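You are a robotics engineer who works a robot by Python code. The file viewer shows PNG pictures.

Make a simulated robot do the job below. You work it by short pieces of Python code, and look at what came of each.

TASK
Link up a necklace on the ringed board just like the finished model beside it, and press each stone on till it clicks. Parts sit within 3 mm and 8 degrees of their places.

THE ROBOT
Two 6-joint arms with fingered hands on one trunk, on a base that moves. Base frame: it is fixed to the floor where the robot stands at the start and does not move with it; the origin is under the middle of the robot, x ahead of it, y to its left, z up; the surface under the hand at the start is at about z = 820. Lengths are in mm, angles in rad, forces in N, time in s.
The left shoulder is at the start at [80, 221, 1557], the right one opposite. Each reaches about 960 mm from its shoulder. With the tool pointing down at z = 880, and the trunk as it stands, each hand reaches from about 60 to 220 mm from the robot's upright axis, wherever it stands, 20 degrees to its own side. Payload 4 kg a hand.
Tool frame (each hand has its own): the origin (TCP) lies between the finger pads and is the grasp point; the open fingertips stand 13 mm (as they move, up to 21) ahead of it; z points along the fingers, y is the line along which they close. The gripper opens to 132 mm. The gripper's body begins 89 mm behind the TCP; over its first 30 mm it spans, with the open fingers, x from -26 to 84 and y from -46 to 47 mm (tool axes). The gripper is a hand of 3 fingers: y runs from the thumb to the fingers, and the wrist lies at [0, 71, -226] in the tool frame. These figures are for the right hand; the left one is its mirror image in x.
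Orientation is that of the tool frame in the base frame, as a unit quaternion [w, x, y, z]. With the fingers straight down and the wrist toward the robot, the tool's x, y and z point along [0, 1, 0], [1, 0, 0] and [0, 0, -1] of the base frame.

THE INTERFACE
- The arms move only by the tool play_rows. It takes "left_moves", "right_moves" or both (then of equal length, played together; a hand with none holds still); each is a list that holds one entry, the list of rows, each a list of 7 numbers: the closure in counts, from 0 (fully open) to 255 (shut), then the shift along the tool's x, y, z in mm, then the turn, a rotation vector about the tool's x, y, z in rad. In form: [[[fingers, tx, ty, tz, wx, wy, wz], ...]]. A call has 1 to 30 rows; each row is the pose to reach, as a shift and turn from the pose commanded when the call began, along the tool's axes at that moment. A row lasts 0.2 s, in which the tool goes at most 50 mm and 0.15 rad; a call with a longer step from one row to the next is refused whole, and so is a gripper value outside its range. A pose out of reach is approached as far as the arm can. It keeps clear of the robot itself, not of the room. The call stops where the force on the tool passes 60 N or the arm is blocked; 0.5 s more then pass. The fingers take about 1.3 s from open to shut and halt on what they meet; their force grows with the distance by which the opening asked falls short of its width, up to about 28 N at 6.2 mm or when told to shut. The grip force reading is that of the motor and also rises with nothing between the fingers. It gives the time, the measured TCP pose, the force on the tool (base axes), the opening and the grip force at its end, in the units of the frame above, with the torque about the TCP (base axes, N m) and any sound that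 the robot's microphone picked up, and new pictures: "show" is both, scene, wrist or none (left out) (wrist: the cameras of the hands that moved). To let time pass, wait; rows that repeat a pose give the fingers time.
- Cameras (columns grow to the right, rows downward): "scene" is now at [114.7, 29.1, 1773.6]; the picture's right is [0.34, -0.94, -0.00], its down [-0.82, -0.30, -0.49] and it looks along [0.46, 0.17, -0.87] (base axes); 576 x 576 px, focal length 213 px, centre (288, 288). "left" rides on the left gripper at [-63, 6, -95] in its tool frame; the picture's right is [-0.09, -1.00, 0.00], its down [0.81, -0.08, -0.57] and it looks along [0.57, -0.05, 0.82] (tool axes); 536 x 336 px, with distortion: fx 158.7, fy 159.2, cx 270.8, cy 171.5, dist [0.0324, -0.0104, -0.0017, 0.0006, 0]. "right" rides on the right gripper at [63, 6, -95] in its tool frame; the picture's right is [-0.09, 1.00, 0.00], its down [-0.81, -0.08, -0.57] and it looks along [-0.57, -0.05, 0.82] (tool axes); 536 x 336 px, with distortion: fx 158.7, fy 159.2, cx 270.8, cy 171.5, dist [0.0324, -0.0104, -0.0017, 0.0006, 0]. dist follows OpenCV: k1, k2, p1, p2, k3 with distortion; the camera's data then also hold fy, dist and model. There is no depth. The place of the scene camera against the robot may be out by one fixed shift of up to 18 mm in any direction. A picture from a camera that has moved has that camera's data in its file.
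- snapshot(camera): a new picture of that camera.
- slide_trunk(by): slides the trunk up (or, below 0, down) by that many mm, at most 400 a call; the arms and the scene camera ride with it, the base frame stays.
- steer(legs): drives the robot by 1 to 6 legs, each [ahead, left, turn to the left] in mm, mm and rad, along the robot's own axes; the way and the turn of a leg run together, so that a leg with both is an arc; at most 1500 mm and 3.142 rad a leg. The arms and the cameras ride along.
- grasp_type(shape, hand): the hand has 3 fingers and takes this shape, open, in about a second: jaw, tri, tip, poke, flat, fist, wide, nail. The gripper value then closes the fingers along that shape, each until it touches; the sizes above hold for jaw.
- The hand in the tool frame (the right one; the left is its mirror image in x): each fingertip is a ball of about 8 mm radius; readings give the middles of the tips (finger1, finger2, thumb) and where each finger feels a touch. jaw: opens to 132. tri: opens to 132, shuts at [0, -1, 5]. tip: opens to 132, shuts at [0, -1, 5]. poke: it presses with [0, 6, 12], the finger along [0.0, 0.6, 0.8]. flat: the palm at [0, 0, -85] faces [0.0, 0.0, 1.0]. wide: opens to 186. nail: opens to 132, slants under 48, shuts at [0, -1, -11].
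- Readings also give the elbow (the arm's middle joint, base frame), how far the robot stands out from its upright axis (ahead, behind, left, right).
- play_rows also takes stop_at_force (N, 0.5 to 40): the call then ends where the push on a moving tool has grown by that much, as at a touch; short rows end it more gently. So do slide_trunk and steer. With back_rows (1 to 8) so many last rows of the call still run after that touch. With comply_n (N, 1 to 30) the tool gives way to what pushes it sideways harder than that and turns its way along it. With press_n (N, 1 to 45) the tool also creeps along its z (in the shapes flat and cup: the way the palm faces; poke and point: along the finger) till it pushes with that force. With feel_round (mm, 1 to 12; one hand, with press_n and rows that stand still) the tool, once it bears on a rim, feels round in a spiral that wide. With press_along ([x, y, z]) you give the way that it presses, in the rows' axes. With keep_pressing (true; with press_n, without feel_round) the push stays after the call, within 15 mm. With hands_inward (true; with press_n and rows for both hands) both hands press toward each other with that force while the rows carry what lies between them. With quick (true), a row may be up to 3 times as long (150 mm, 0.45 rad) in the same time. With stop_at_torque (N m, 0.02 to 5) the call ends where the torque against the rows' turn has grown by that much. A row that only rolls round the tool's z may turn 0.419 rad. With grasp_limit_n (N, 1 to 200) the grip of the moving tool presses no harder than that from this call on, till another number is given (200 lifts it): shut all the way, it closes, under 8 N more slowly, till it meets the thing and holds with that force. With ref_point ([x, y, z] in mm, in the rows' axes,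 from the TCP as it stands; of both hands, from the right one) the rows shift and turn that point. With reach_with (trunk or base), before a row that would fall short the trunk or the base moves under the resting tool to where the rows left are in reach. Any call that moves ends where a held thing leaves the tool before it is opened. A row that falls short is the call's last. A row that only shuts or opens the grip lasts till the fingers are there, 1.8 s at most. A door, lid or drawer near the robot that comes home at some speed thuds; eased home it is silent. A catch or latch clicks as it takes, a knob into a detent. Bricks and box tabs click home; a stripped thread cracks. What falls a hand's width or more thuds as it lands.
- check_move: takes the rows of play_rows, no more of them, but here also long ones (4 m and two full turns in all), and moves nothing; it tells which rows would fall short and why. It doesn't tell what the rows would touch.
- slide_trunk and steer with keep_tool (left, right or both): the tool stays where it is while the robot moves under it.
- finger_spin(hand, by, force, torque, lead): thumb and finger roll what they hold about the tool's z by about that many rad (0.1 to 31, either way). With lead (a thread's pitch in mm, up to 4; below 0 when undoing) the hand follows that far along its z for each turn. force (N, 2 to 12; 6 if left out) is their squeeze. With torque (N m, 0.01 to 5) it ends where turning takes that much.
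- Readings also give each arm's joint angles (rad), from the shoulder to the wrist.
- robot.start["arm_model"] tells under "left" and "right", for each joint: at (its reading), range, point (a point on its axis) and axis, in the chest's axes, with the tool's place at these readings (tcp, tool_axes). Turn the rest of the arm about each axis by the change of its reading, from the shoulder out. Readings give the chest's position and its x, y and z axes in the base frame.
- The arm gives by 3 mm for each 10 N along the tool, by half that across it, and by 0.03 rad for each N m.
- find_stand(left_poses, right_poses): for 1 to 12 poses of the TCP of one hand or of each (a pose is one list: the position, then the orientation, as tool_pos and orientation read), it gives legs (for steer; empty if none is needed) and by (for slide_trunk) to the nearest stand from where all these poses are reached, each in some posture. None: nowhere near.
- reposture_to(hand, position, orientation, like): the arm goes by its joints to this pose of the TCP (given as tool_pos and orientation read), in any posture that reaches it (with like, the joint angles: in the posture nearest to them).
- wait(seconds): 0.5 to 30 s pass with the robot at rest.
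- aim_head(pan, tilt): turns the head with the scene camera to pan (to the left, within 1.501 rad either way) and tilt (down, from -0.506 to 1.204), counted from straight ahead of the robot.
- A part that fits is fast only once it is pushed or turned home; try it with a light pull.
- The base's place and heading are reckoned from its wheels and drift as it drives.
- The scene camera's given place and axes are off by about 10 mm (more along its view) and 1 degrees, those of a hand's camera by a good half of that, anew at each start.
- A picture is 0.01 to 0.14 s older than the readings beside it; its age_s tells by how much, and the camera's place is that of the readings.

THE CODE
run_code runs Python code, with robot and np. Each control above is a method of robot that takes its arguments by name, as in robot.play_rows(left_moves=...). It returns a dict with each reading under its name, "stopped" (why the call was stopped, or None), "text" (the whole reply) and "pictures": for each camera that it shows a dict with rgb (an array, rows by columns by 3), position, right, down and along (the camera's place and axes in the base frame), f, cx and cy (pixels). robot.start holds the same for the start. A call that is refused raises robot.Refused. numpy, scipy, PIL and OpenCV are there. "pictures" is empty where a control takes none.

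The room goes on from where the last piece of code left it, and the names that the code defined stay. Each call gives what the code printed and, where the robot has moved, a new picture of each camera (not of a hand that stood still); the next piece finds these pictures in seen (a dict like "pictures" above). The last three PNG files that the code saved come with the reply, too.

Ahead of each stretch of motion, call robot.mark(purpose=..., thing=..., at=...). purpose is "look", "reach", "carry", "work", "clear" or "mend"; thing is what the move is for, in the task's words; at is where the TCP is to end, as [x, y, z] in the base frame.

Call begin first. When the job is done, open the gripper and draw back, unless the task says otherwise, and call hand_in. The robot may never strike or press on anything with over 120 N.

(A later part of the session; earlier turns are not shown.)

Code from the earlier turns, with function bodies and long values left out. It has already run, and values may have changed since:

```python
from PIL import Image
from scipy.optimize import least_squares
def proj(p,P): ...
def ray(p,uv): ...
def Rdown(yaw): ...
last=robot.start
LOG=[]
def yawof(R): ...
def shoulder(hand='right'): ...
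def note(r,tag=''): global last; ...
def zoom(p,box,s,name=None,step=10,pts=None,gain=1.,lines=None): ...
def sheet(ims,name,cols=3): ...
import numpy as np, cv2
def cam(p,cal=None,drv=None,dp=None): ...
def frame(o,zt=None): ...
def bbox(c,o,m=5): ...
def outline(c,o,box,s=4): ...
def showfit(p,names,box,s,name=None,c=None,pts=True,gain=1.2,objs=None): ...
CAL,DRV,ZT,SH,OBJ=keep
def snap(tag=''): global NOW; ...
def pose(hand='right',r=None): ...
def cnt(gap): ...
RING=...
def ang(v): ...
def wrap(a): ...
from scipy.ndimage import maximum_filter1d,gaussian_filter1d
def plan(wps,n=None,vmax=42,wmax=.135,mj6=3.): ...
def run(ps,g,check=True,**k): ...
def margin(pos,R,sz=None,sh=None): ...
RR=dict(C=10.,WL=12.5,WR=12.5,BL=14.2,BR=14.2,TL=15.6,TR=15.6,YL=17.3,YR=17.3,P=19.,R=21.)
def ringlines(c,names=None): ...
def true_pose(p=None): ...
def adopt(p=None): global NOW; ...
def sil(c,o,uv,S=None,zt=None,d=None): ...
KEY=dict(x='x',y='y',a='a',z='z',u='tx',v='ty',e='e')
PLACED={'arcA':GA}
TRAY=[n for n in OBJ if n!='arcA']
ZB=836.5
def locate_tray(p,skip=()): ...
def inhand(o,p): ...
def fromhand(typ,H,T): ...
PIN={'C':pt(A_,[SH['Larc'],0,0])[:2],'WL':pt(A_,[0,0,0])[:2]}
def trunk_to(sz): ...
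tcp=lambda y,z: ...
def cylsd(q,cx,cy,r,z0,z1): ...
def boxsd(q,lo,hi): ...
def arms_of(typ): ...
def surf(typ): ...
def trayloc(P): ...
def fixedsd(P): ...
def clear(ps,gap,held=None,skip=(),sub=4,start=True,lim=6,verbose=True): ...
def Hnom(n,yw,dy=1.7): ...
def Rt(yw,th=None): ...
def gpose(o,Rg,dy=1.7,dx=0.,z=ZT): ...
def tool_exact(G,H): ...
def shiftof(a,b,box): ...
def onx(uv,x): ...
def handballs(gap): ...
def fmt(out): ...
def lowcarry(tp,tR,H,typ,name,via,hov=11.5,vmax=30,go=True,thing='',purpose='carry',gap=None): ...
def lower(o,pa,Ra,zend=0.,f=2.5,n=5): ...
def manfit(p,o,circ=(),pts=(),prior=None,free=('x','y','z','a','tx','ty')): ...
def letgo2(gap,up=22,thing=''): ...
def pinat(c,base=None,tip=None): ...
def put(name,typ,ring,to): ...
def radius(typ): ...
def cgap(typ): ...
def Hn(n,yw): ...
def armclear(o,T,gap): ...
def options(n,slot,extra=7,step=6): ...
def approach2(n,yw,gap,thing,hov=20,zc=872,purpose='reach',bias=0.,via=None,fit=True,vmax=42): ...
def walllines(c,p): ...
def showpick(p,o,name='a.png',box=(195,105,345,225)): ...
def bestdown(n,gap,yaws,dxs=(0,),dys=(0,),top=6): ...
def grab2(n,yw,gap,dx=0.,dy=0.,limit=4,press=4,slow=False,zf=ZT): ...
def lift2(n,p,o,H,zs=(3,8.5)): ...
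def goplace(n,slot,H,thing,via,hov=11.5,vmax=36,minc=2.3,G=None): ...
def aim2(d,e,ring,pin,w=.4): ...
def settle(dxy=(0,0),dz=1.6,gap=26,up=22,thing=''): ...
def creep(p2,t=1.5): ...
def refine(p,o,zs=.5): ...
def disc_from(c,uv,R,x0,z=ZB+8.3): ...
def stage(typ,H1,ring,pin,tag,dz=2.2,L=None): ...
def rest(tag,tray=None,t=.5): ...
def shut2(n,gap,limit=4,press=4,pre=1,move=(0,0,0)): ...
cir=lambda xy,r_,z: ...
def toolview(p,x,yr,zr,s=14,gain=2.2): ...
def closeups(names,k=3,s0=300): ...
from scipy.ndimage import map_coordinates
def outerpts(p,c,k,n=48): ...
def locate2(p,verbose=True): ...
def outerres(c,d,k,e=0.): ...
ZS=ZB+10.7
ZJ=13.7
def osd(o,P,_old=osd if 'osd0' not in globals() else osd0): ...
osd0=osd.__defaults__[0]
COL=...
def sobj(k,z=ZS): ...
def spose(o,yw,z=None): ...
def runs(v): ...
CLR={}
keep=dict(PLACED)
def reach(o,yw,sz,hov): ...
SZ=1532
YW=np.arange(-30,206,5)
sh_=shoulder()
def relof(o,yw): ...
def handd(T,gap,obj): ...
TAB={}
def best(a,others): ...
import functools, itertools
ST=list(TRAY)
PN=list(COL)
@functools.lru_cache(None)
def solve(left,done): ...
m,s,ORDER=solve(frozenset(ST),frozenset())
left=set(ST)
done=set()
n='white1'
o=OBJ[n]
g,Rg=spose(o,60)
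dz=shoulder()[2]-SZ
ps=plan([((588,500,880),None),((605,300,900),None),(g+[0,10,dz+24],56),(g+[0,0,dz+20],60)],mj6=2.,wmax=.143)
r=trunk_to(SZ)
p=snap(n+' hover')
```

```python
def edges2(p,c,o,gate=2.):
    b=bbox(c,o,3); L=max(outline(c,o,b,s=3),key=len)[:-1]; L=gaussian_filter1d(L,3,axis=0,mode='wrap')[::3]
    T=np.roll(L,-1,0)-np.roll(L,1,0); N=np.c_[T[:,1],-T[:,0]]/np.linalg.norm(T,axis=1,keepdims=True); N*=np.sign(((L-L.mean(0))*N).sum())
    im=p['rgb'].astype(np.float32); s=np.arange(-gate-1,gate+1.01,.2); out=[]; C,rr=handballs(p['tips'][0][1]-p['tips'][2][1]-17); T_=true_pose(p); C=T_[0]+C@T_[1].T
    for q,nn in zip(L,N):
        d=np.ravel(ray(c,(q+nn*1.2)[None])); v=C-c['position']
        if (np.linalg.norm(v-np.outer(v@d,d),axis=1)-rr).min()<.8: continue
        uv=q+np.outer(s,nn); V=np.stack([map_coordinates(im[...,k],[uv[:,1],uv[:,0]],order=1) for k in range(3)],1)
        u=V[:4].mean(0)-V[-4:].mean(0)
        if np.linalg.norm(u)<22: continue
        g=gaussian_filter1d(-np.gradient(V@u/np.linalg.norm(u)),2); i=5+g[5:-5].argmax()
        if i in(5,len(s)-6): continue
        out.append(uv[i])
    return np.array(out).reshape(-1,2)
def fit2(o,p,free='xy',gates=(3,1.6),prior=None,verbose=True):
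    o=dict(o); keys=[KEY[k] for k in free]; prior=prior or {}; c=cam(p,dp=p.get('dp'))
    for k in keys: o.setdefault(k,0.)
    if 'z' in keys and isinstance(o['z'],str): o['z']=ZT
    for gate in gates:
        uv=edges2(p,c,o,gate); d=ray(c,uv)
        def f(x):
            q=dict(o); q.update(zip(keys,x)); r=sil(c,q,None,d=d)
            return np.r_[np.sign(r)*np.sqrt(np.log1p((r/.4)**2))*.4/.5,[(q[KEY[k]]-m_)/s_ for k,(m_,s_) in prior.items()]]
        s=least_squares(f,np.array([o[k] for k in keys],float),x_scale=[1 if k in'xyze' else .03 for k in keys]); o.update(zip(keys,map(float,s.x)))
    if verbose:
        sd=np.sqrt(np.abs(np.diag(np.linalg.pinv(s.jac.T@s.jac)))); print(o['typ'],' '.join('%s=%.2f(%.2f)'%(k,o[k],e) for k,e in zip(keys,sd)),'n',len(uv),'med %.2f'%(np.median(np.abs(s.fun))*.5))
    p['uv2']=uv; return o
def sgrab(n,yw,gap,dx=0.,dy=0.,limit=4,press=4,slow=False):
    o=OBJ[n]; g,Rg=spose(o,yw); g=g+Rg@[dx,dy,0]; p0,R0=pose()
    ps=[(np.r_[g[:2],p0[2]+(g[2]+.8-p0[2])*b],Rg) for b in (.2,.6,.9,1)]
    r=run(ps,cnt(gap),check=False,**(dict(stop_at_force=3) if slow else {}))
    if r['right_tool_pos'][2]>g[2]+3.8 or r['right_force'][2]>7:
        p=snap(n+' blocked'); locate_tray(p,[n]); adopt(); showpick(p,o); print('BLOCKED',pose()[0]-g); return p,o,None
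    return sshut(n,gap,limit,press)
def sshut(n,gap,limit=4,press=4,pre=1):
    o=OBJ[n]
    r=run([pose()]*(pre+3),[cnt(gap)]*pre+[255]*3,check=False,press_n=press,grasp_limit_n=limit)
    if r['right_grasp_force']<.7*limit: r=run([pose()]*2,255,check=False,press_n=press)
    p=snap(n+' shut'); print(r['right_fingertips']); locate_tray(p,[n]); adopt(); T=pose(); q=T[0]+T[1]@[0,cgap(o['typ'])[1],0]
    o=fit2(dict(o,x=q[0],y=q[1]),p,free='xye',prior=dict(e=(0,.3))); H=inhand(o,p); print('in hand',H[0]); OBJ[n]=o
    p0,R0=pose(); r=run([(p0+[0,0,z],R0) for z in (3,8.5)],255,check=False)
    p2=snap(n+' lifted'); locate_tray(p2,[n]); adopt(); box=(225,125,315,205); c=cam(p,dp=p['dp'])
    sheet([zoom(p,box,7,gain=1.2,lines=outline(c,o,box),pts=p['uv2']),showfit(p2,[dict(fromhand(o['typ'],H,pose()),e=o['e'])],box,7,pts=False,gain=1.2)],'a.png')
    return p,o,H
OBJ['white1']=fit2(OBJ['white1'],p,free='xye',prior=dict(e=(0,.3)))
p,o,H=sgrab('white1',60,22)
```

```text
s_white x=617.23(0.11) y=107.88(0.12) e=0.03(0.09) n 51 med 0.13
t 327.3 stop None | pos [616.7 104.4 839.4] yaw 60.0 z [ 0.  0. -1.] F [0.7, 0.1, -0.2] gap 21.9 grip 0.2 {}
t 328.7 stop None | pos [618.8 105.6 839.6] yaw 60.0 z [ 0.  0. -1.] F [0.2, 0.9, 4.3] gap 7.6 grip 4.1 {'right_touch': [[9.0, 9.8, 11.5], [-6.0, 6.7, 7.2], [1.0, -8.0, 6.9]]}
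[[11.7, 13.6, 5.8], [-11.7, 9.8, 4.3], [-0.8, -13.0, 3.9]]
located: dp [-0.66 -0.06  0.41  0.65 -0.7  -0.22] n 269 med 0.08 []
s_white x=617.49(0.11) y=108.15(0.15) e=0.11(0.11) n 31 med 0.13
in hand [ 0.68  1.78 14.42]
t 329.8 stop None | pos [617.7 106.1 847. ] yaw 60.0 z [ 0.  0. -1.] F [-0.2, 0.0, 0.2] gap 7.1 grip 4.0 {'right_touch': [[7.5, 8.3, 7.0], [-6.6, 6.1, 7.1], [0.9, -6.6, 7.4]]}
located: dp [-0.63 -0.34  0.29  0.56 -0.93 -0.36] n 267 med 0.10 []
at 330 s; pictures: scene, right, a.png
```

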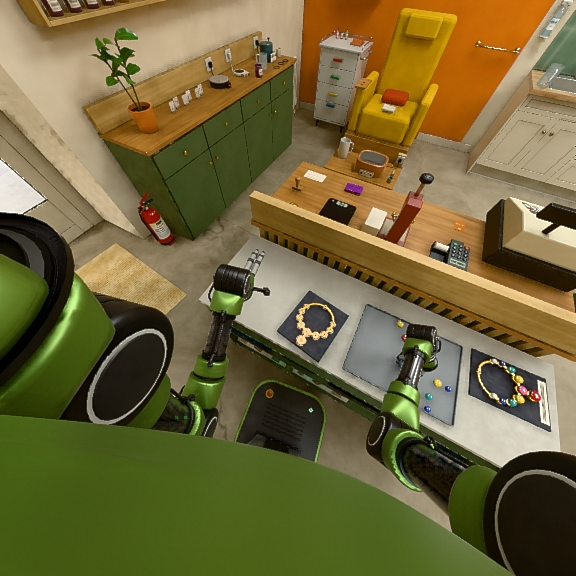

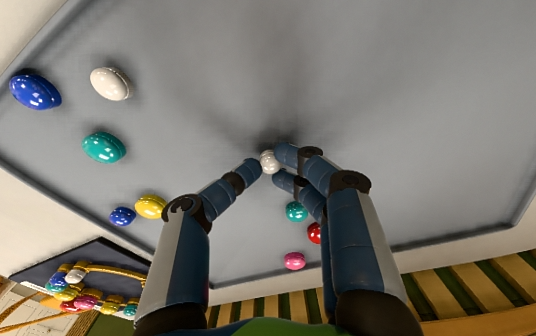

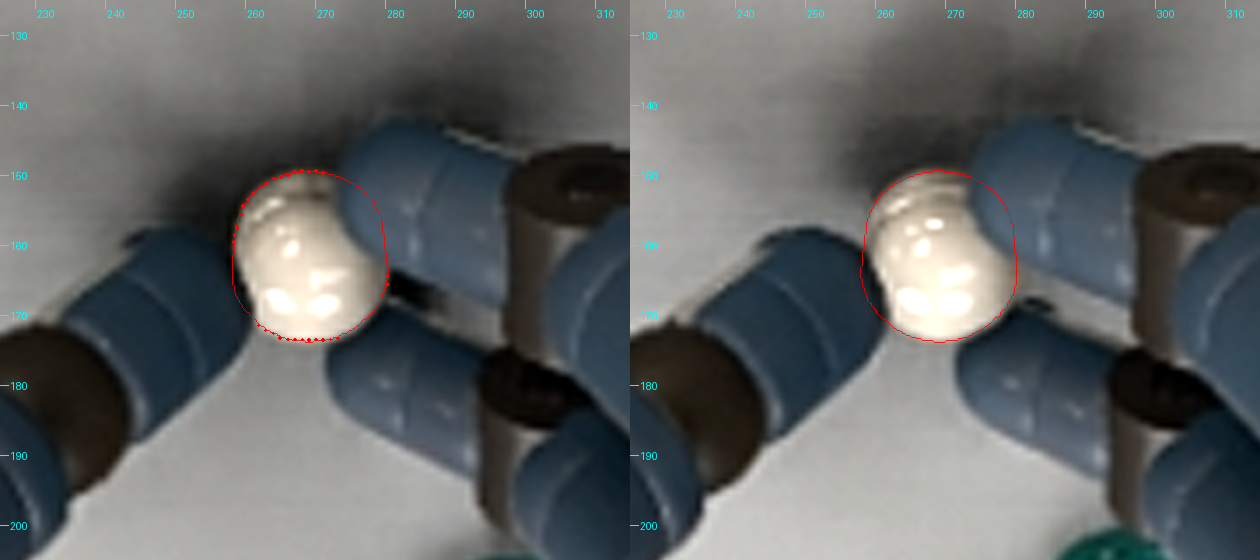

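```python
import inspect
p2=LOG[-1]; print(p2['tag'])
p3=snap('white1 held'); locate_tray(p3,['white1']); adopt()
box=(225,125,315,205)
sheet([zoom(p2,box,7,gain=1.1),zoom(p3,box,7,gain=1.1)],'a.png')
Image.fromarray(p3['rgb']).resize((1072,672),Image.BICUBIC).save('b.png')
for yw in (140,150,160):
    tp,tR=spose(sobj('WL'),yw); print(yw,tp,margin(tp,tR), fmt(clear([(tp,tR)],7.1,start=False,verbose=False)), fmt(clear([(tp,tR)],20,start=False,verbose=False)))
```

```text
white1 lifted
located: dp [-0.63 -0.34  0.26  0.7  -0.92 -0.36] n 264 med 0.10 []
140 [741.68 553.51 860.9 ] (np.float64(42.6), np.float64(83.0), 41) {'hand-arcA': (4.1, 0.0), 'hand-L3': (1.7, 0.0)} {'hand-arcA': (4.1, 0.0), 'hand-L3': (1.0, 0.0), 'hand-L1': (3.3, 0.0)}
150 [741.88 553.8  860.9 ] (np.float64(48.1), np.float64(73.9), 49) {'hand-arcA': (4.1, 0.0), 'hand-L3': (2.9, 0.0)} {'hand-arcA': (4.3, 0.0), 'hand-L3': (2.7, 0.0), 'hand-L1': (5.7, 0.0)}
160 [742.03 554.12 860.9 ] (np.float64(53.9), np.float64(64.2), 57) {'hand-arcA': (4.2, 0.0), 'hand-L3': (2.5, 0.0)} {'hand-arcA': (5.4, 0.0), 'hand-L3': (2.1, 0.0), 'hand-L1': (5.1, 0.0)}
at 330 s; pictures: a.png, b.png
```

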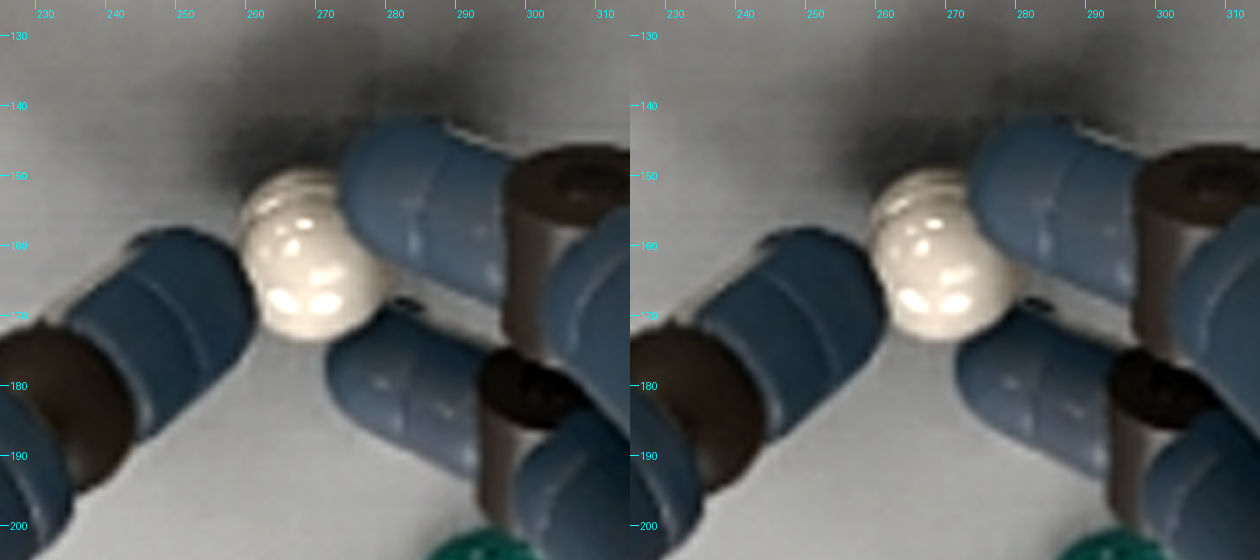

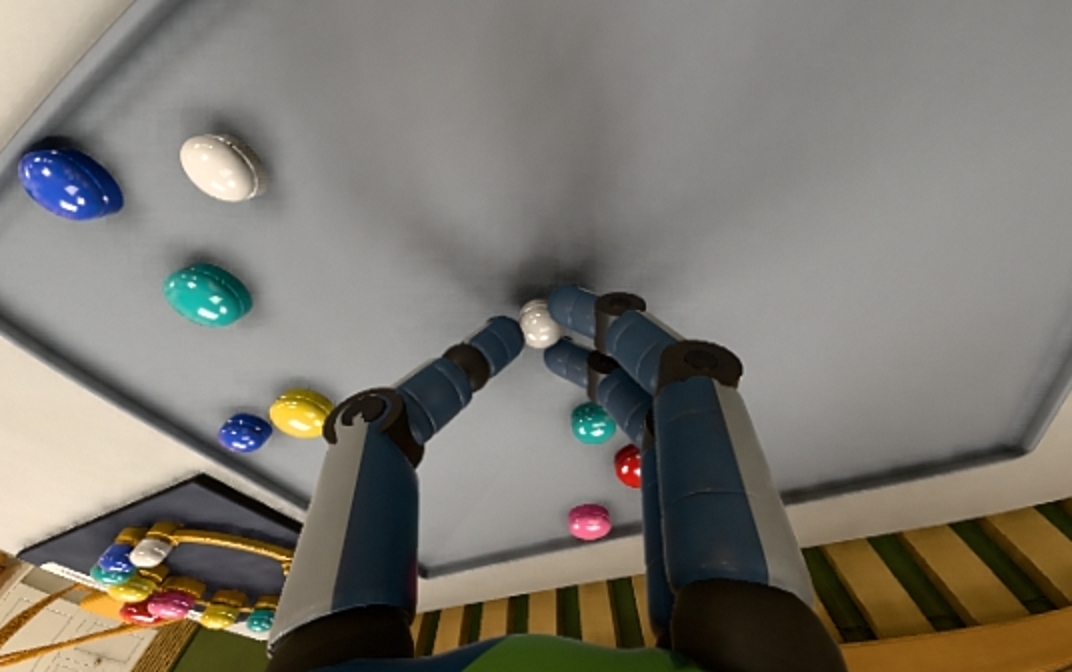

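View /tmp/nonexistent.png

```text
The path /tmp/nonexistent.png does not exist. Please provide a valid path.
```

```python
def circ(P):
    P=np.array(P)[:,:2]; A=2*(P[1:]-P[0]); b=(P[1:]**2).sum(1)-(P[0]**2).sum(); c=np.linalg.solve(A,b); return c,np.linalg.norm(P[0]-c)
print(SH)
for i,q in enumerate(LOG):
    if 'tips' in q and any(w in q['tag'] for w in('shut','lift','over','held')):
        c,r_=circ(q['tips']); print(i,q['tag'],'c',c.round(1),'r %.1f'%r_,'z',q['tips'][:,2])
print(shiftof(LOG[-3],LOG[-2],(261,152,276,173)))
sheet([zoom(LOG[-3],(250,140,290,180),14,gain=1.),zoom(LOG[-2],(250,140,290,180),14,gain=1.)],'a.png')
```

```text
{'Hd': 8.340575880801284, 'Hp': 17.4326704172106, 'Hk': 15.0, 'rp': 2.3, 'za': 8.761145925445504, 'ta': 2.0156289463536123, 'wa': 8.496395801628509, 'ro': 6.560723545165673, 'ri': 2.827997707685311, 'Larc': 86.07243421107691, 'sag': 13.449689215056813, 'wb': 7.073089777700329, 'zb0': 3.42166590090548, 'zb1': 7.935239684600104, 'cut': 12.579278440780909, 'dwhite': 9.73420425641805, 'dknob': 6.929855039203334, 'dblue': 11.230682126916454, 'dteal': 12.725105204317266, 'dyellow': 14.433168740771675, 'dpink': 16.272190745408043, 'dred': 18.85, 'Lblue': 30.8, 'Lteal': 33.573998073767164, 'Lyellow': 36.78734193882413, 'Lpink': 39.71030432875155, 'Lred': 43.75408551874879, 'apink': 1.302181052719628, 'hs': 8.24807553852739, 'gs': -1.7407452188892825, 'Rwhite': 8.9, 'Rblue': 10.38596036518535, 'Rteal': 11.943067371958865, 'Ryellow': 13.92624861697104, 'Rpink': 15.534963857878893, 'Rred': 17.795805986439564, 'Dwhite': 8.0, 'Dblue': 7.499329238807025, 'Dteal': 7.292918075949284, 'Dyellow': 7.9853761110278665, 'Dpink': 7.958060027925229, 'Dred': 8.249713328704814, 'eb': -0.04859055893545513, 'es': -0.141705699786835}
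5 arcA hover c [0.8 2.1] r 20.6 z [-11.  -11.4 -11.7]
6 arcA hover2 c [0.8 2.1] r 20.6 z [-11.  -10.7 -11.7]
8 arcA shut c [0.  3.5] r 13.8 z [-11.  -10.8 -11.8]
9 arcA lifted c [0.  3.5] r 13.8 z [-11.  -10.8 -11.8]
11 arcA over board c [0.6 5.1] r 12.1 z [-11.1 -11.  -11.9]
12 arcA regrip hover c [-0.5  1.2] r 21.5 z [-10.8 -10.8 -12.4]
15 arcA relift c [0.3 4.2] r 12.8 z [-12.1 -11.4 -14.5]
23 arcB hover c [-0.2  1.3] r 20.4 z [-10.4 -10.6 -11.4]
24 shut c [-0.3  2.8] r 13.1 z [-11.2 -11.5 -12.1]
25 arcB over board c [-0.3  2.8] r 13.1 z [-11.2 -11.5 -12.1]
29 L2 hover c [-1.6  2.1] r 29.1 z [5.3 5.1 2.9]
30 L2 shut c [1.1 1.4] r 18.7 z [5.3 4.5 4.7]
31 L2 over c [-0.1  7.8] r 12.9 z [4.6 4.8 3.6]
32 L2 hover c [0.6 0.8] r 26.0 z [4.9 5.1 4. ]
33 L2 shut c [-0.   2.2] r 17.5 z [4.7 5.1 3.9]
34 L2 lifted c [-0.   2.2] r 17.5 z [4.7 5.1 3.9]
39 L2 eye shut c [ 0.7 11.8] r 14.0 z [3.9 4.2 2.2]
40 L2 eye lifted c [ 1.6 14.1] r 16.1 z [3.5 4.2 3.6]
42 L2 rim hover c [0.8 1.3] r 26.4 z [5.6 6.1 3.9]
45 L2 shut c [0.2 1.6] r 17.5 z [4.7 5.5 3.9]
46 L2 over spot c [0.2 1.6] r 17.5 z [4.7 5.5 3.9]
50 L2 shut c [0.6 2.2] r 17.5 z [4.5 5.  4. ]
51 L2 lifted c [0.5 4.4] r 12.8 z [4.4 5.1 4.5]
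52 L2 nail hover c [1.1 1.3] r 26.7 z [-12.  -12.3 -12.9]
54 L2 nail shut c [0.8 1.5] r 18.7 z [-11.  -10.9 -13.1]
55 L2 nail lifted c [0.8 1.5] r 18.7 z [-11.  -10.9 -13.1]
57 L2 over BR c [0.8 1.5] r 18.7 z [-11.  -10.9 -13.1]
61 L3 hover c [0.7 1.7] r 22.2 z [-11.4 -10.8 -12.6]
62 L3 shut c [0.7 1.6] r 18.2 z [-10.5 -10.7 -12.6]
63 L3 lifted c [1.6 2.2] r 18.4 z [-11.5 -10.7 -13.1]
64 L3 over BL c [1.6 2.2] r 18.4 z [-11.5 -10.7 -13.1]
67 L1 hover c [-0.6  1. ] r 23.8 z [-11.3  -9.8 -12. ]
68 L1 shut c [-0.5  2.3] r 19.7 z [-11.1 -10.6 -13.6]
69 L1 lifted c [-0.5  1.5] r 20.3 z [-11.1 -10.6 -12.3]
70 L1 over TL c [-0.5  1.5] r 20.3 z [-11.1 -10.6 -12.3]
74 L4 hover c [0.5 1.3] r 27.3 z [-10.4 -10.5 -12.1]
75 L4 shut c [-0.6  0.3] r 21.5 z [-10.4 -10.4 -12.3]
76 L4 lifted c [-0.6  0.3] r 21.5 z [-10.4 -10.4 -12.3]
77 L4 over YL c [-0.2  0.2] r 21.4 z [-10.4 -11.9 -12.3]
80 L6 hover c [0.7 0.5] r 24.8 z [-10.3 -10.7 -11.6]
81 L6 shut c [1.  0.8] r 20.7 z [-10.4 -10.6 -13.4]
82 L6 lifted c [1.  0.8] r 20.7 z [-10.4 -10.6 -13.4]
83 L6 over TR c [1.  1.5] r 20.1 z [-10.4 -10.6 -13.1]
88 L5 hover c [-0.1  1.1] r 25.4 z [-10.  -10.7 -11.9]
89 L5 hover b c [-0.1  1.1] r 25.4 z [-10.  -10.7 -11.9]
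90 L5 shut c [1.4 0.3] r 21.8 z [-11.2 -11.5 -13.1]
91 L5 lifted c [1.4 0.3] r 21.8 z [-11.2 -11.5 -13.1]
92 L5 over YR c [1.3 0.9] r 21.3 z [-11.2 -11.5 -12.3]
95 cen hover c [-0.4  0.2] r 28.2 z [ -9.9 -11.6 -12.2]
97 cen shut c [0.9 0.8] r 22.8 z [-11.2 -11.3 -13.5]
98 cen lifted c [0.9 0.7] r 22.8 z [-11.2 -11.3 -11.9]
99 cen over P c [0.9 1. ] r 22.6 z [-11.2 -11.3 -13. ]
103 pend hover c [-1.9  1.1] r 30.0 z [-11.1 -10.8 -11.8]
104 pend shut c [0.2 0.8] r 25.5 z [-10.7 -11.1 -12.4]
105 pend lifted c [-0.3 -0.1] r 19.8 z [-11.3 -10.8 -12.6]
108 pend shut c [-0.1  1.4] r 25.1 z [-11.1 -10.9 -13.8]
109 pend lifted c [1.1 1.8] r 25.5 z [-11.7 -10.9 -13.8]
111 pend long hover c [-1.5  0.8] r 45.5 z [4.9 5.2 4. ]
112 pend long hover2 c [1.4 0.9] r 45.3 z [4.7 5.2 4.3]
113 pend long shut c [-0.   1.7] r 31.2 z [5.1 5.2 4.7]
116 pend shut3 c [0.4 0.1] r 25.7 z [5.2 4.9 4.2]
119 pend over R c [0.4 0.2] r 25.7 z [5.2 4.9 4.6]
122 white1 hover c [0.  1.1] r 21.4 z [5.1 4.8 4.5]
123 white1 shut c [1.6 2.1] r 15.3 z [5.8 4.3 3.9]
124 white1 lifted c [1.6 1.8] r 15.5 z [5.8 4.3 4.5]
125 white1 held c [1.6 1.8] r 15.5 z [5.8 4.3 4.5]
[ 0.4  -0.66]
at 330 s; pictures: a.png
```

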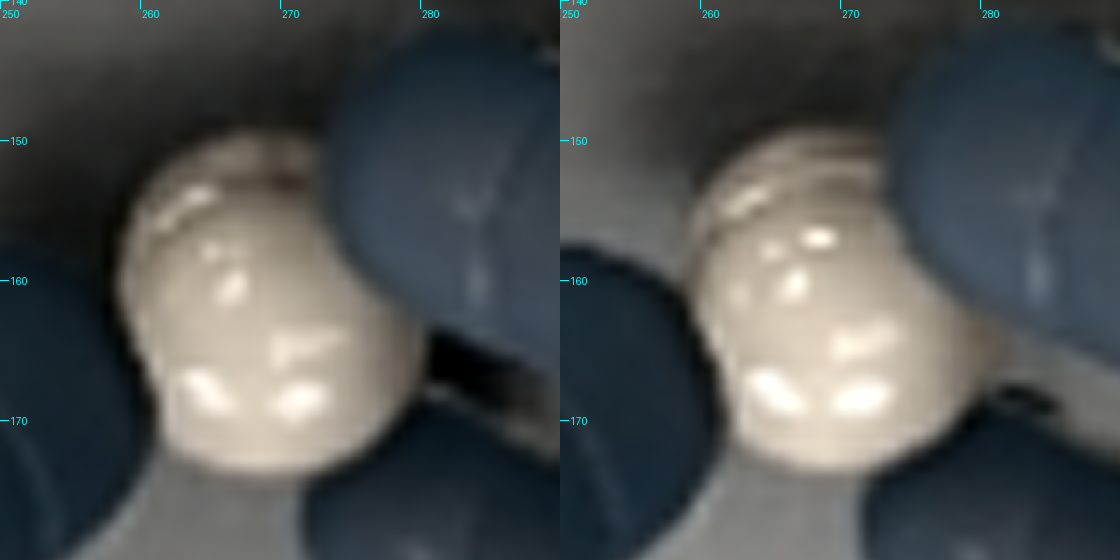

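```python
def shift2(a,b,box):
    x0,y0,x1,y1=box; f=lambda q:q['rgb'][y0:y1,x0:x1].astype(np.float32).mean(2)
    M=np.eye(2,3,dtype=np.float32); cv2.findTransformECC(f(a),f(b),M,cv2.MOTION_TRANSLATION,(3,80,1e-6),None,1); return M[:,2].round(3)
r=note(robot.wait(seconds=2)); p4=snap('white1 held2'); locate_tray(p4,['white1']); adopt()
print(shift2(LOG[-3],p3,(260,153,278,176)),shift2(p3,p4,(260,153,278,176))); print(r['right_fingertips'],r['right_touch'])
```

```text
t 331.8 stop None | pos [617.8 106.  847. ] yaw 60.0 z [ 0.  0. -1.] F [0.4, 0.7, 0.2] gap 7.0 grip 4.2 {'right_touch': [[7.3, 8.9, 8.0], [-6.7, 7.3, 6.5], [1.5, -7.0, 7.5]]}
located: dp [-0.43 -0.39  0.22  0.54 -0.76 -0.39] n 262 med 0.10 []
[0. 0.] [-0.03  0.  ]
[[11.7, 13.6, 5.8], [-11.7, 9.8, 4.3], [-0.7, -13.5, 4.5]] [[7.3, 8.9, 8.0], [-6.7, 7.3, 6.5], [1.5, -7.0, 7.5]]
at 332 s; pictures: scene
```

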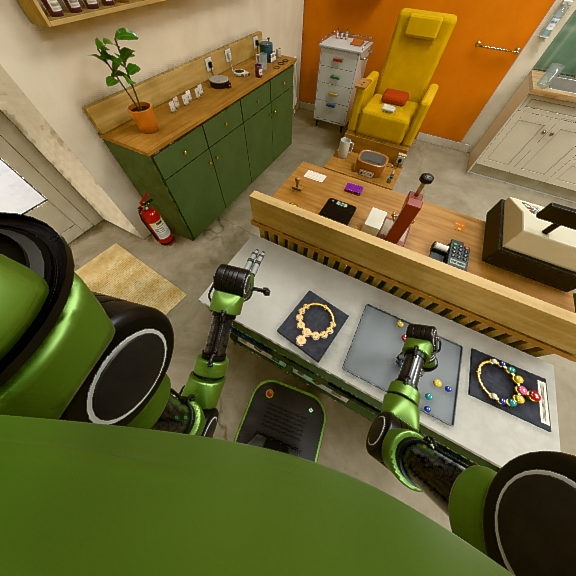

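```python
ZP=ZB+SH['Hp']
def stonetool(k,H,yw,z=ZS):
    Rg=Rdown(np.radians(yw)); return np.r_[PIN[k],z]-Rg@H[0],Rg
def gostone(n,k,H,yw,via,thing,hov=4.,vmax=38,minc=2.5,go=True):
    typ=OBJ[n]['typ']; tp,tR=stonetool(k,H,yw,ZP+hov)
    via=[(np.array(a,float) if a[0]>100 else tp+a,yw if b=='e' else b) for a,b in via]
    ps=plan(via+[(tp,yw)],mj6=2.,wmax=.13,vmax=vmax)
    out=clear(ps,last['right_finger_gap'],(typ,H),skip=[n],verbose=False); print(len(ps),'rows',fmt(out),'to',tp,yw)
    if any(v[0]<minc and v[1]>.6 for v in out.values()): raise RuntimeError('too close')
    if not go: return ps
    robot.mark(purpose='carry',thing=thing,at=list(stonetool(k,H,yw)[0])); r=run(ps,255)
    if n in TRAY: TRAY.remove(n)
    p=snap(n+' over '+k); locate2(p); adopt(); o=fromhand(typ,H,pose()); o['e']=.1
    print('stone off pin',np.array([o['x'],o['y']])-PIN[k],'over tip %.1f'%(o['z']-ZP),'tips',r['right_fingertips'])
    return p,o
H=(np.array([.9,1.8,14.2]),H[1])
ps=gostone('white1','WL',H,155,[((640,190,850),None),((668,290,864),None),((697,395,877),None),((-6,-22,8),'e'),((0,0,5),'e')],'white stone',go=False)
for a,R in ps: print(a.round(0),round(yawof(R)))
```

```text
16 rows {'held-arcA': (4.6, 16.0)} to [742.16 554.85 872.13] 155
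[622. 124. 847.] 64
[631. 156. 848.] 71
[639. 188. 850.] 78
[648. 220. 853.] 85
[657. 251. 858.] 92
[666. 283. 863.] 99
[675. 314. 867.] 106
[683. 346. 872.] 113
[692. 378. 876.] 121
[701. 408. 878.] 128
[708. 435. 878.] 135
[715. 460. 879.] 142
[723. 488. 880.] 149
[733. 522. 880.] 155
[740. 548. 879.] 155
[742. 555. 872.] 155
at 332 s; pictures: none, as the robot has not moved
```

```python
def gostone(n,k,H,yw,via,thing,hov=4.,vmax=38,minc=2.5,go=True,top=7.):
    typ=OBJ[n]['typ']; tp,tR=stonetool(k,H,yw,ZP+hov)
    via=[(np.array(a,float) if a[0]>100 else tp+a,yw if b=='e' else b) for a,b in via]
    ps=plan(via+[(tp+[0,0,top],yw)],mj6=2.,wmax=.13,vmax=vmax); ps+=[(tp+[0,0,top*.35],tR),(tp,tR)]
    out=clear(ps,last['right_finger_gap'],(typ,H),skip=[n],verbose=False); print(len(ps),'rows',fmt(out),'to',tp,yw)
    if any(v[0]<minc and v[1]>.6 for v in out.values()): raise RuntimeError('too close')
    if not go: return ps
    robot.mark(purpose='carry',thing=thing,at=list(stonetool(k,H,yw)[0])); r=run(ps,255)
    if n in TRAY: TRAY.remove(n)
    p=snap(n+' over '+k); locate2(p); adopt(); o=fromhand(typ,H,pose()); o['e']=.1
    print('stone off pin',np.array([o['x'],o['y']])-PIN[k],'over tip %.1f'%(o['z']-ZP),'tips',r['right_fingertips'])
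    return p,o
p,o=gostone('white1','WL',H,155,[((640,190,850),None),((668,290,864),None),((697,395,877),None),((-8,-28,8),'e')],'white stone')
c=cam(p,dp=p['dp']); box=(215,105,325,225)
sheet([zoom(p,box,6.3,gain=1.3),zoom(p,box,6.3,gain=1.3,lines=ringlines(c,list(RING))+outline(c,o,box),pts=proj(c,[np.r_[PIN[k],ZB+z] for k in ('WL','BL') for z in (8.3,16)]))],'a.png')
print(shift2(p4,p,(260,153,278,176)))
```

```text
18 rows {'held-arcA': (4.6, 18.0)} to [742.16 554.85 872.13] 155
ik err max 0.1 qmin [-0.69 -0.02  0.    1.04 -0.7  -1.61 -1.9 ] qmax [ 0.21  0.36  0.    1.49 -0.66 -1.14 -1.31] end [-0.69  0.36  0.    1.04 -0.68 -1.14 -1.82]
t 336.4 stop None | pos [740.9 553.8 873.9] yaw 154.9 z [ 0.  0. -1.] F [0.7, -0.6, 0.5] gap 6.9 grip 4.0 {'right_touch': [[6.7, 8.4, 7.1], [-6.5, 6.5, 8.0], [0.8, -7.0, 8.1]]}
located2: dp [ 0.3   0.23  0.16 -0.21  0.8  -0.55] e 0.04 n 107 med 0.15 ['C', 'WL', 'BL', 'TL', 'YL', 'P', 'R']
stone off pin [-0.88 -1.05] over tip 5.2 tips [[11.7, 13.6, 5.8], [-11.7, 9.8, 4.3], [-0.7, -13.5, 4.5]]
[-0.66 -1.44]
at 336 s; pictures: scene, right, a.png
```

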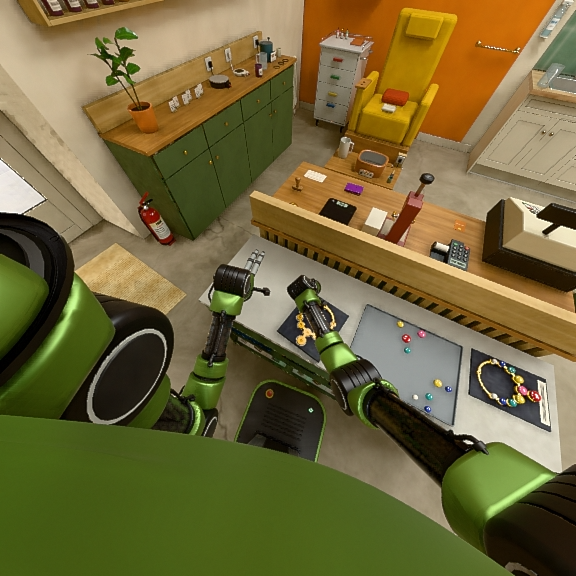

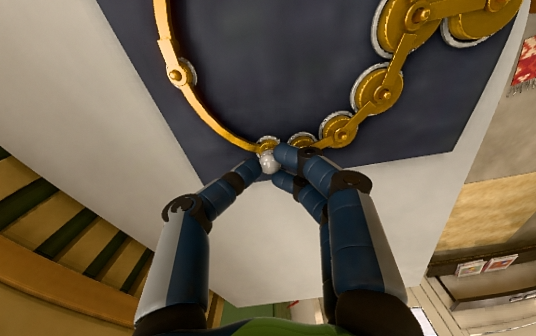

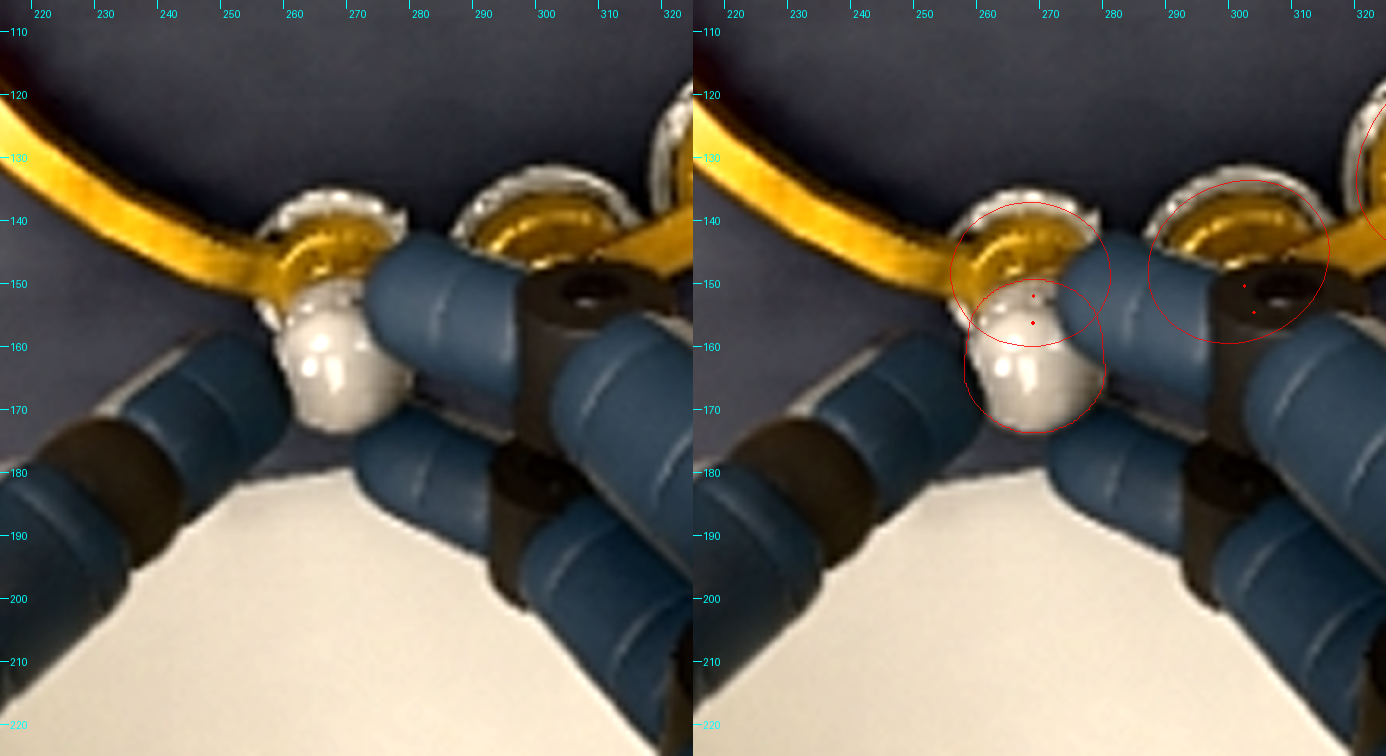

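```python
print(RING['WL'],RR['WL'])
box=(250,128,290,178)
def circles(c,L):
    th=np.linspace(0,2*np.pi,90); return [proj(c,np.c_[x+r*np.cos(th),y+r*np.sin(th),z+0*th]) for x,y,z,r in L]
x,y=PIN['WL']
sheet([zoom(p,box,15,gain=1.3),zoom(p,box,15,gain=1.3,lines=circles(c,[(x,y,ZB+8.3,9.73),(x,y,ZB+2.8,9.73),(x,y,ZB+10.7,6.56)])+outline(c,o,box))],'a.png')
```

```text
[740.5  554.57] 11.970181097694896
at 336 s; pictures: a.png
```

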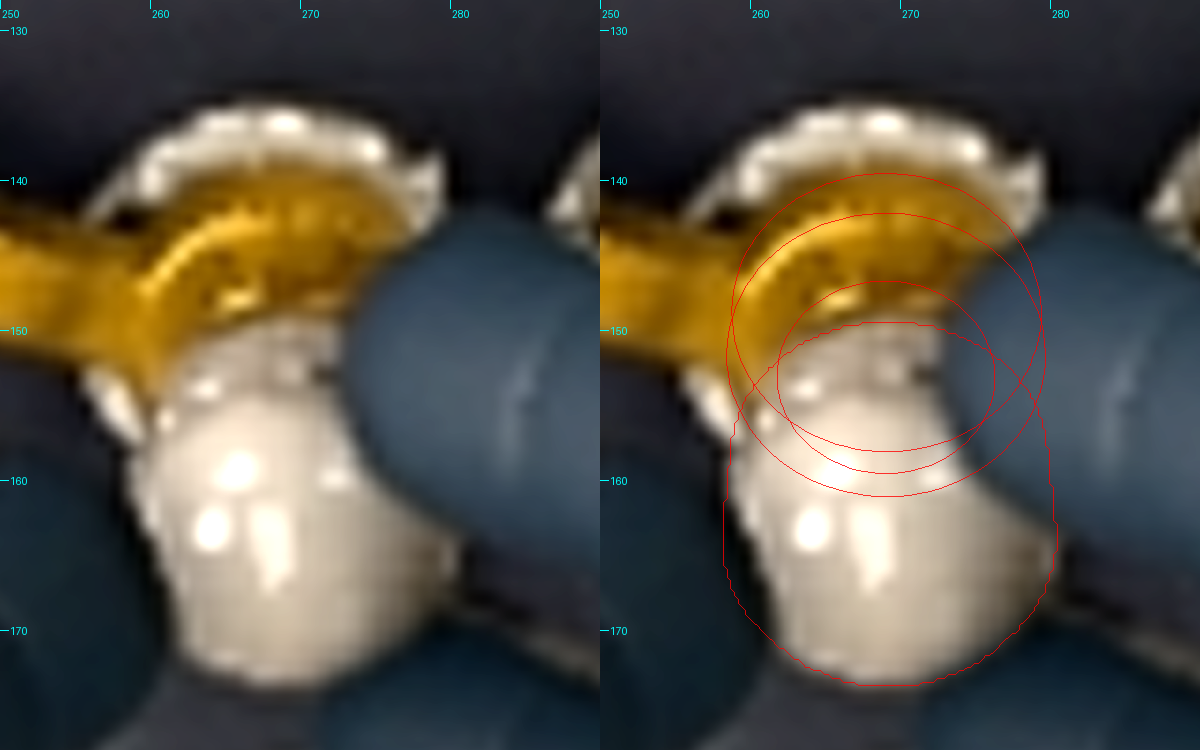

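```python
def slower(o,k,f=2.,pin=None,over=.6):
    p0,R0=pose(); d=(PIN[k] if pin is None else np.array(pin))-[o['x'],o['y']]; dz=o['z']-ZS+over
    ps=[(p0+[d[0],d[1],-dz*u],R0) for u in (.1,.28,.46,.64,.82,1.)]
    return run(ps,255,check=False,stop_at_force=f)
def sview(n,k,H,box=(235,118,305,188),s=9):
    p=snap(n+' at '+k); locate2(p); adopt(); o=fromhand(OBJ[n]['typ'],H,pose()); o['e']=.1; c=cam(p,dp=p['dp'])
    print('stone off pin',np.array([o['x'],o['y']])-PIN[k],'over seat %.1f'%(o['z']-ZS),'tips',last['right_fingertips'])
    sheet([zoom(p,box,s,gain=1.3),zoom(p,box,s,gain=1.3,lines=outline(c,o,box)+[cir(PIN[k],SH['d'+COL[k]],ZB+8.3)])],'a.png'); return p,o
r=slower(o,'WL'); print(r['right_moment'])
p,o=sview('white1','WL',H)
```

```text
t 338.3 stop stopped in row 6 (right hand): the force on the tool changed by as much as was asked; the commanded pose now lies on the row's line, as far along as the tool got | pos [743.5 555.  863. ] yaw 154.9 z [ 0.  0. -1.] F [-0.5, -0.6, 1.2] gap 7.2 grip 3.4 {'right_touch': [[7.1, 9.6, 8.0], [-5.5, 6.9, 7.2], [0.8, -6.1, 7.9]], 'heard': 'snap'}
  >> ['heard: snap', "stopped in row 6 (right hand): the force on the tool changed by as much as was asked; the commanded pose now lies on the row's line, as far along as the tool got"]
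[-0.01, 0.02, 0.02]
located2: dp [ 0.05 -0.16  0.31  0.02  0.59 -0.73] e 0.03 n 105 med 0.18 ['C', 'WL', 'BL', 'TL', 'YL', 'P', 'R']
stone off pin [1.02 0.19] over seat 2.0 tips [[12.1, 12.0, 5.6], [-12.7, 8.9, 5.3], [-0.7, -13.5, 4.5]]
at 338 s; pictures: scene, right, a.png
```

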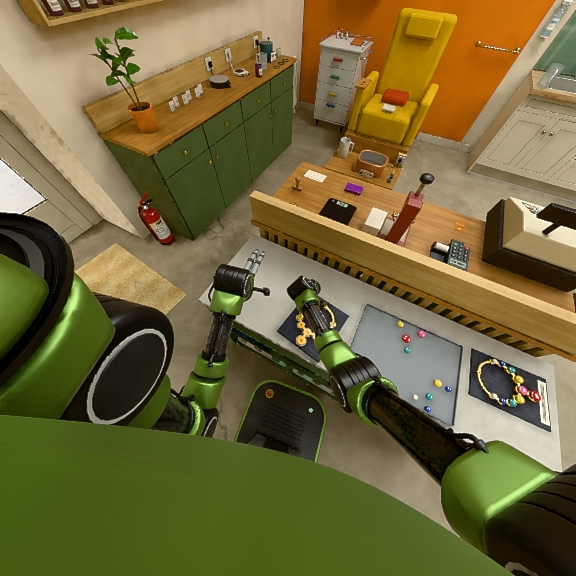

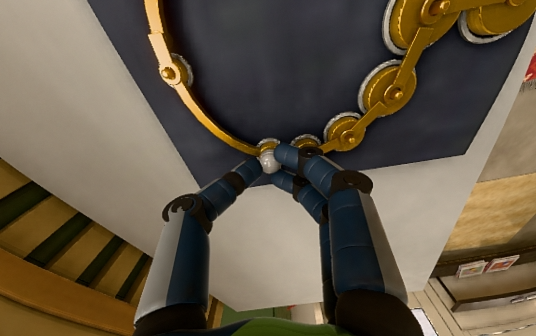

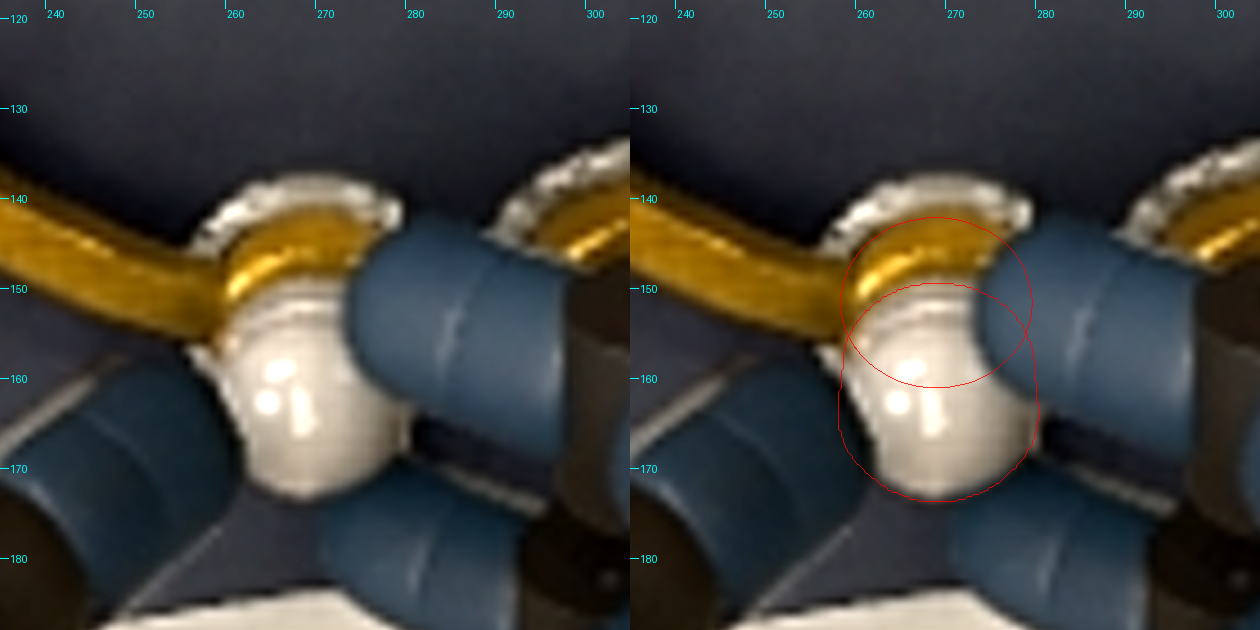

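```python
pA=p
robot.mark(purpose='work',thing='white stone',at=list(pose()[0]-[0,0,1]))
r=run([pose()]*4,255,check=False,press_n=6); print(r['right_moment'])
p,o=sview('white1','WL',H)
c=cam(p,dp=p['dp']); cA=cam(pA,dp=pA['dp']); box=(250,132,290,178)
sheet([zoom(pA,box,14,gain=1.2,lines=outline(cA,sobj('WL'),box)),zoom(p,box,14,gain=1.2,lines=outline(c,sobj('WL'),box))],'a.png')
```

```text
t 339.3 stop None | pos [743.4 555.  862.7] yaw 154.8 z [ 0.  0. -1.] F [-0.9, -0.2, 6.5] gap 6.1 grip 3.9 {'right_touch': [[8.4, 8.8, 6.9], [-5.3, 7.4, 7.7], [1.5, -5.9, 7.5]]}
[-0.01, 0.06, 0.0]
located2: dp [-0.16  0.02  0.18 -0.04  0.6  -0.94] e -0.02 n 108 med 0.19 ['C', 'WL', 'BL', 'TL', 'YL', 'P', 'R']
stone off pin [1.29 0.19] over seat 1.7 tips [[12.0, 13.0, 6.0], [-12.7, 8.9, 5.3], [0.1, -12.6, 3.7]]
at 339 s; pictures: scene, a.png
```

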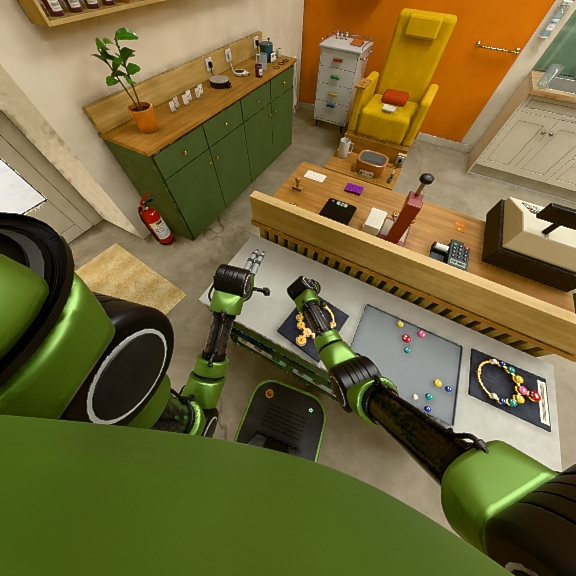

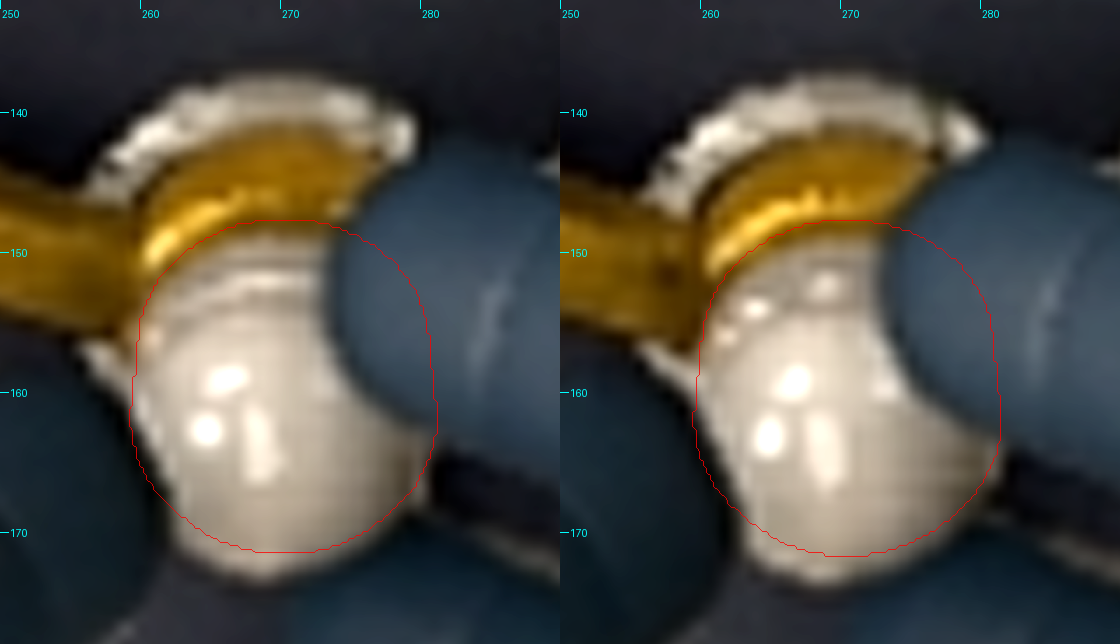

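```python
pB=p; p0,R0=pose()
robot.mark(purpose='work',thing='white stone',at=list(p0+[0,0,2]))
r=run([(p0+[0,0,2.],R0),(p0+[0,0,4.],R0)],255,check=False); print(r['right_moment'])
p,o=sview('white1','WL',H)
c=cam(p,dp=p['dp']); cB=cam(pB,dp=pB['dp']); box=(250,130,290,178)
sheet([zoom(pB,box,14,gain=1.2,lines=[cir(PIN['WL'],9.73,ZB+8.3)][:0]),zoom(p,box,14,gain=1.2)],'a.png')
def prof(q,u0=267,u1=272,v0=132,v1=156): return q['rgb'][v0:v1,u0:u1].astype(float).mean(1).round()
print(np.c_[np.arange(132,156),prof(pB),prof(p)])
```

```text
t 340.1 stop None | pos [742.9 554.2 865.5] yaw 154.8 z [ 0.  0. -1.] F [1.0, 0.4, 0.6] gap 5.8 grip 3.5 {'right_touch': [[7.3, 7.6, 9.0], [-5.0, 5.6, 7.1], [0.8, -6.0, 8.2]]}
[-0.01, 0.04, -0.03]
located2: dp [ 0.43 -0.57 -0.52  0.57  1.06 -0.69] e -0.00 n 103 med 0.20 ['C', 'WL', 'BL', 'TL', 'YL', 'P', 'R']
stone off pin [ 1.51 -0.51] over seat 3.2 tips [[12.3, 12.2, 6.3], [-12.7, 8.9, 5.3], [0.1, -12.6, 3.7]]
[[132.  37.  37.  44.  32.  32.  37.]
 [133.  37.  37.  43.  31.  32.  37.]
 [134.  35.  36.  42.  30.  31.  35.]
 [135.  31.  32.  37.  27.  28.  32.]
 [136.  31.  30.  33.  27.  27.  29.]
 [137.  47.  43.  40.  37.  33.  29.]
 [138. 103.  96.  86.  84.  77.  66.]
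 [139. 126. 116. 102. 126. 117. 101.]
 [140. 150. 138. 120. 141. 129. 110.]
 [141. 118. 102.  76.  98.  82.  53.]
 [142.  95.  71.  26.  85.  62.  17.]
 [143. 110.  79.  14. 100.  70.  11.]
 [144. 118.  82.   4. 103.  70.   2.]
 [145. 119.  79.   0. 105.  70.   0.]
 [146. 148. 105.  13. 130.  96.  23.]
 [147. 178. 135.  40.  93.  64.   3.]
 [148. 111.  76.   2.  75.  52.  10.]
 [149. 111.  86.  38.  90.  74.  49.]
 [150. 133. 117.  91.  97.  85.  70.]
 [151. 127. 115.  98. 110. 100.  88.]
 [152. 154. 142. 127. 144. 135. 121.]
 [153. 154. 142. 126. 116. 107.  94.]
 [154. 139. 126. 110. 131. 121. 108.]
 [155. 171. 157. 141. 155. 145. 131.]]
at 340 s; pictures: scene, a.png
```

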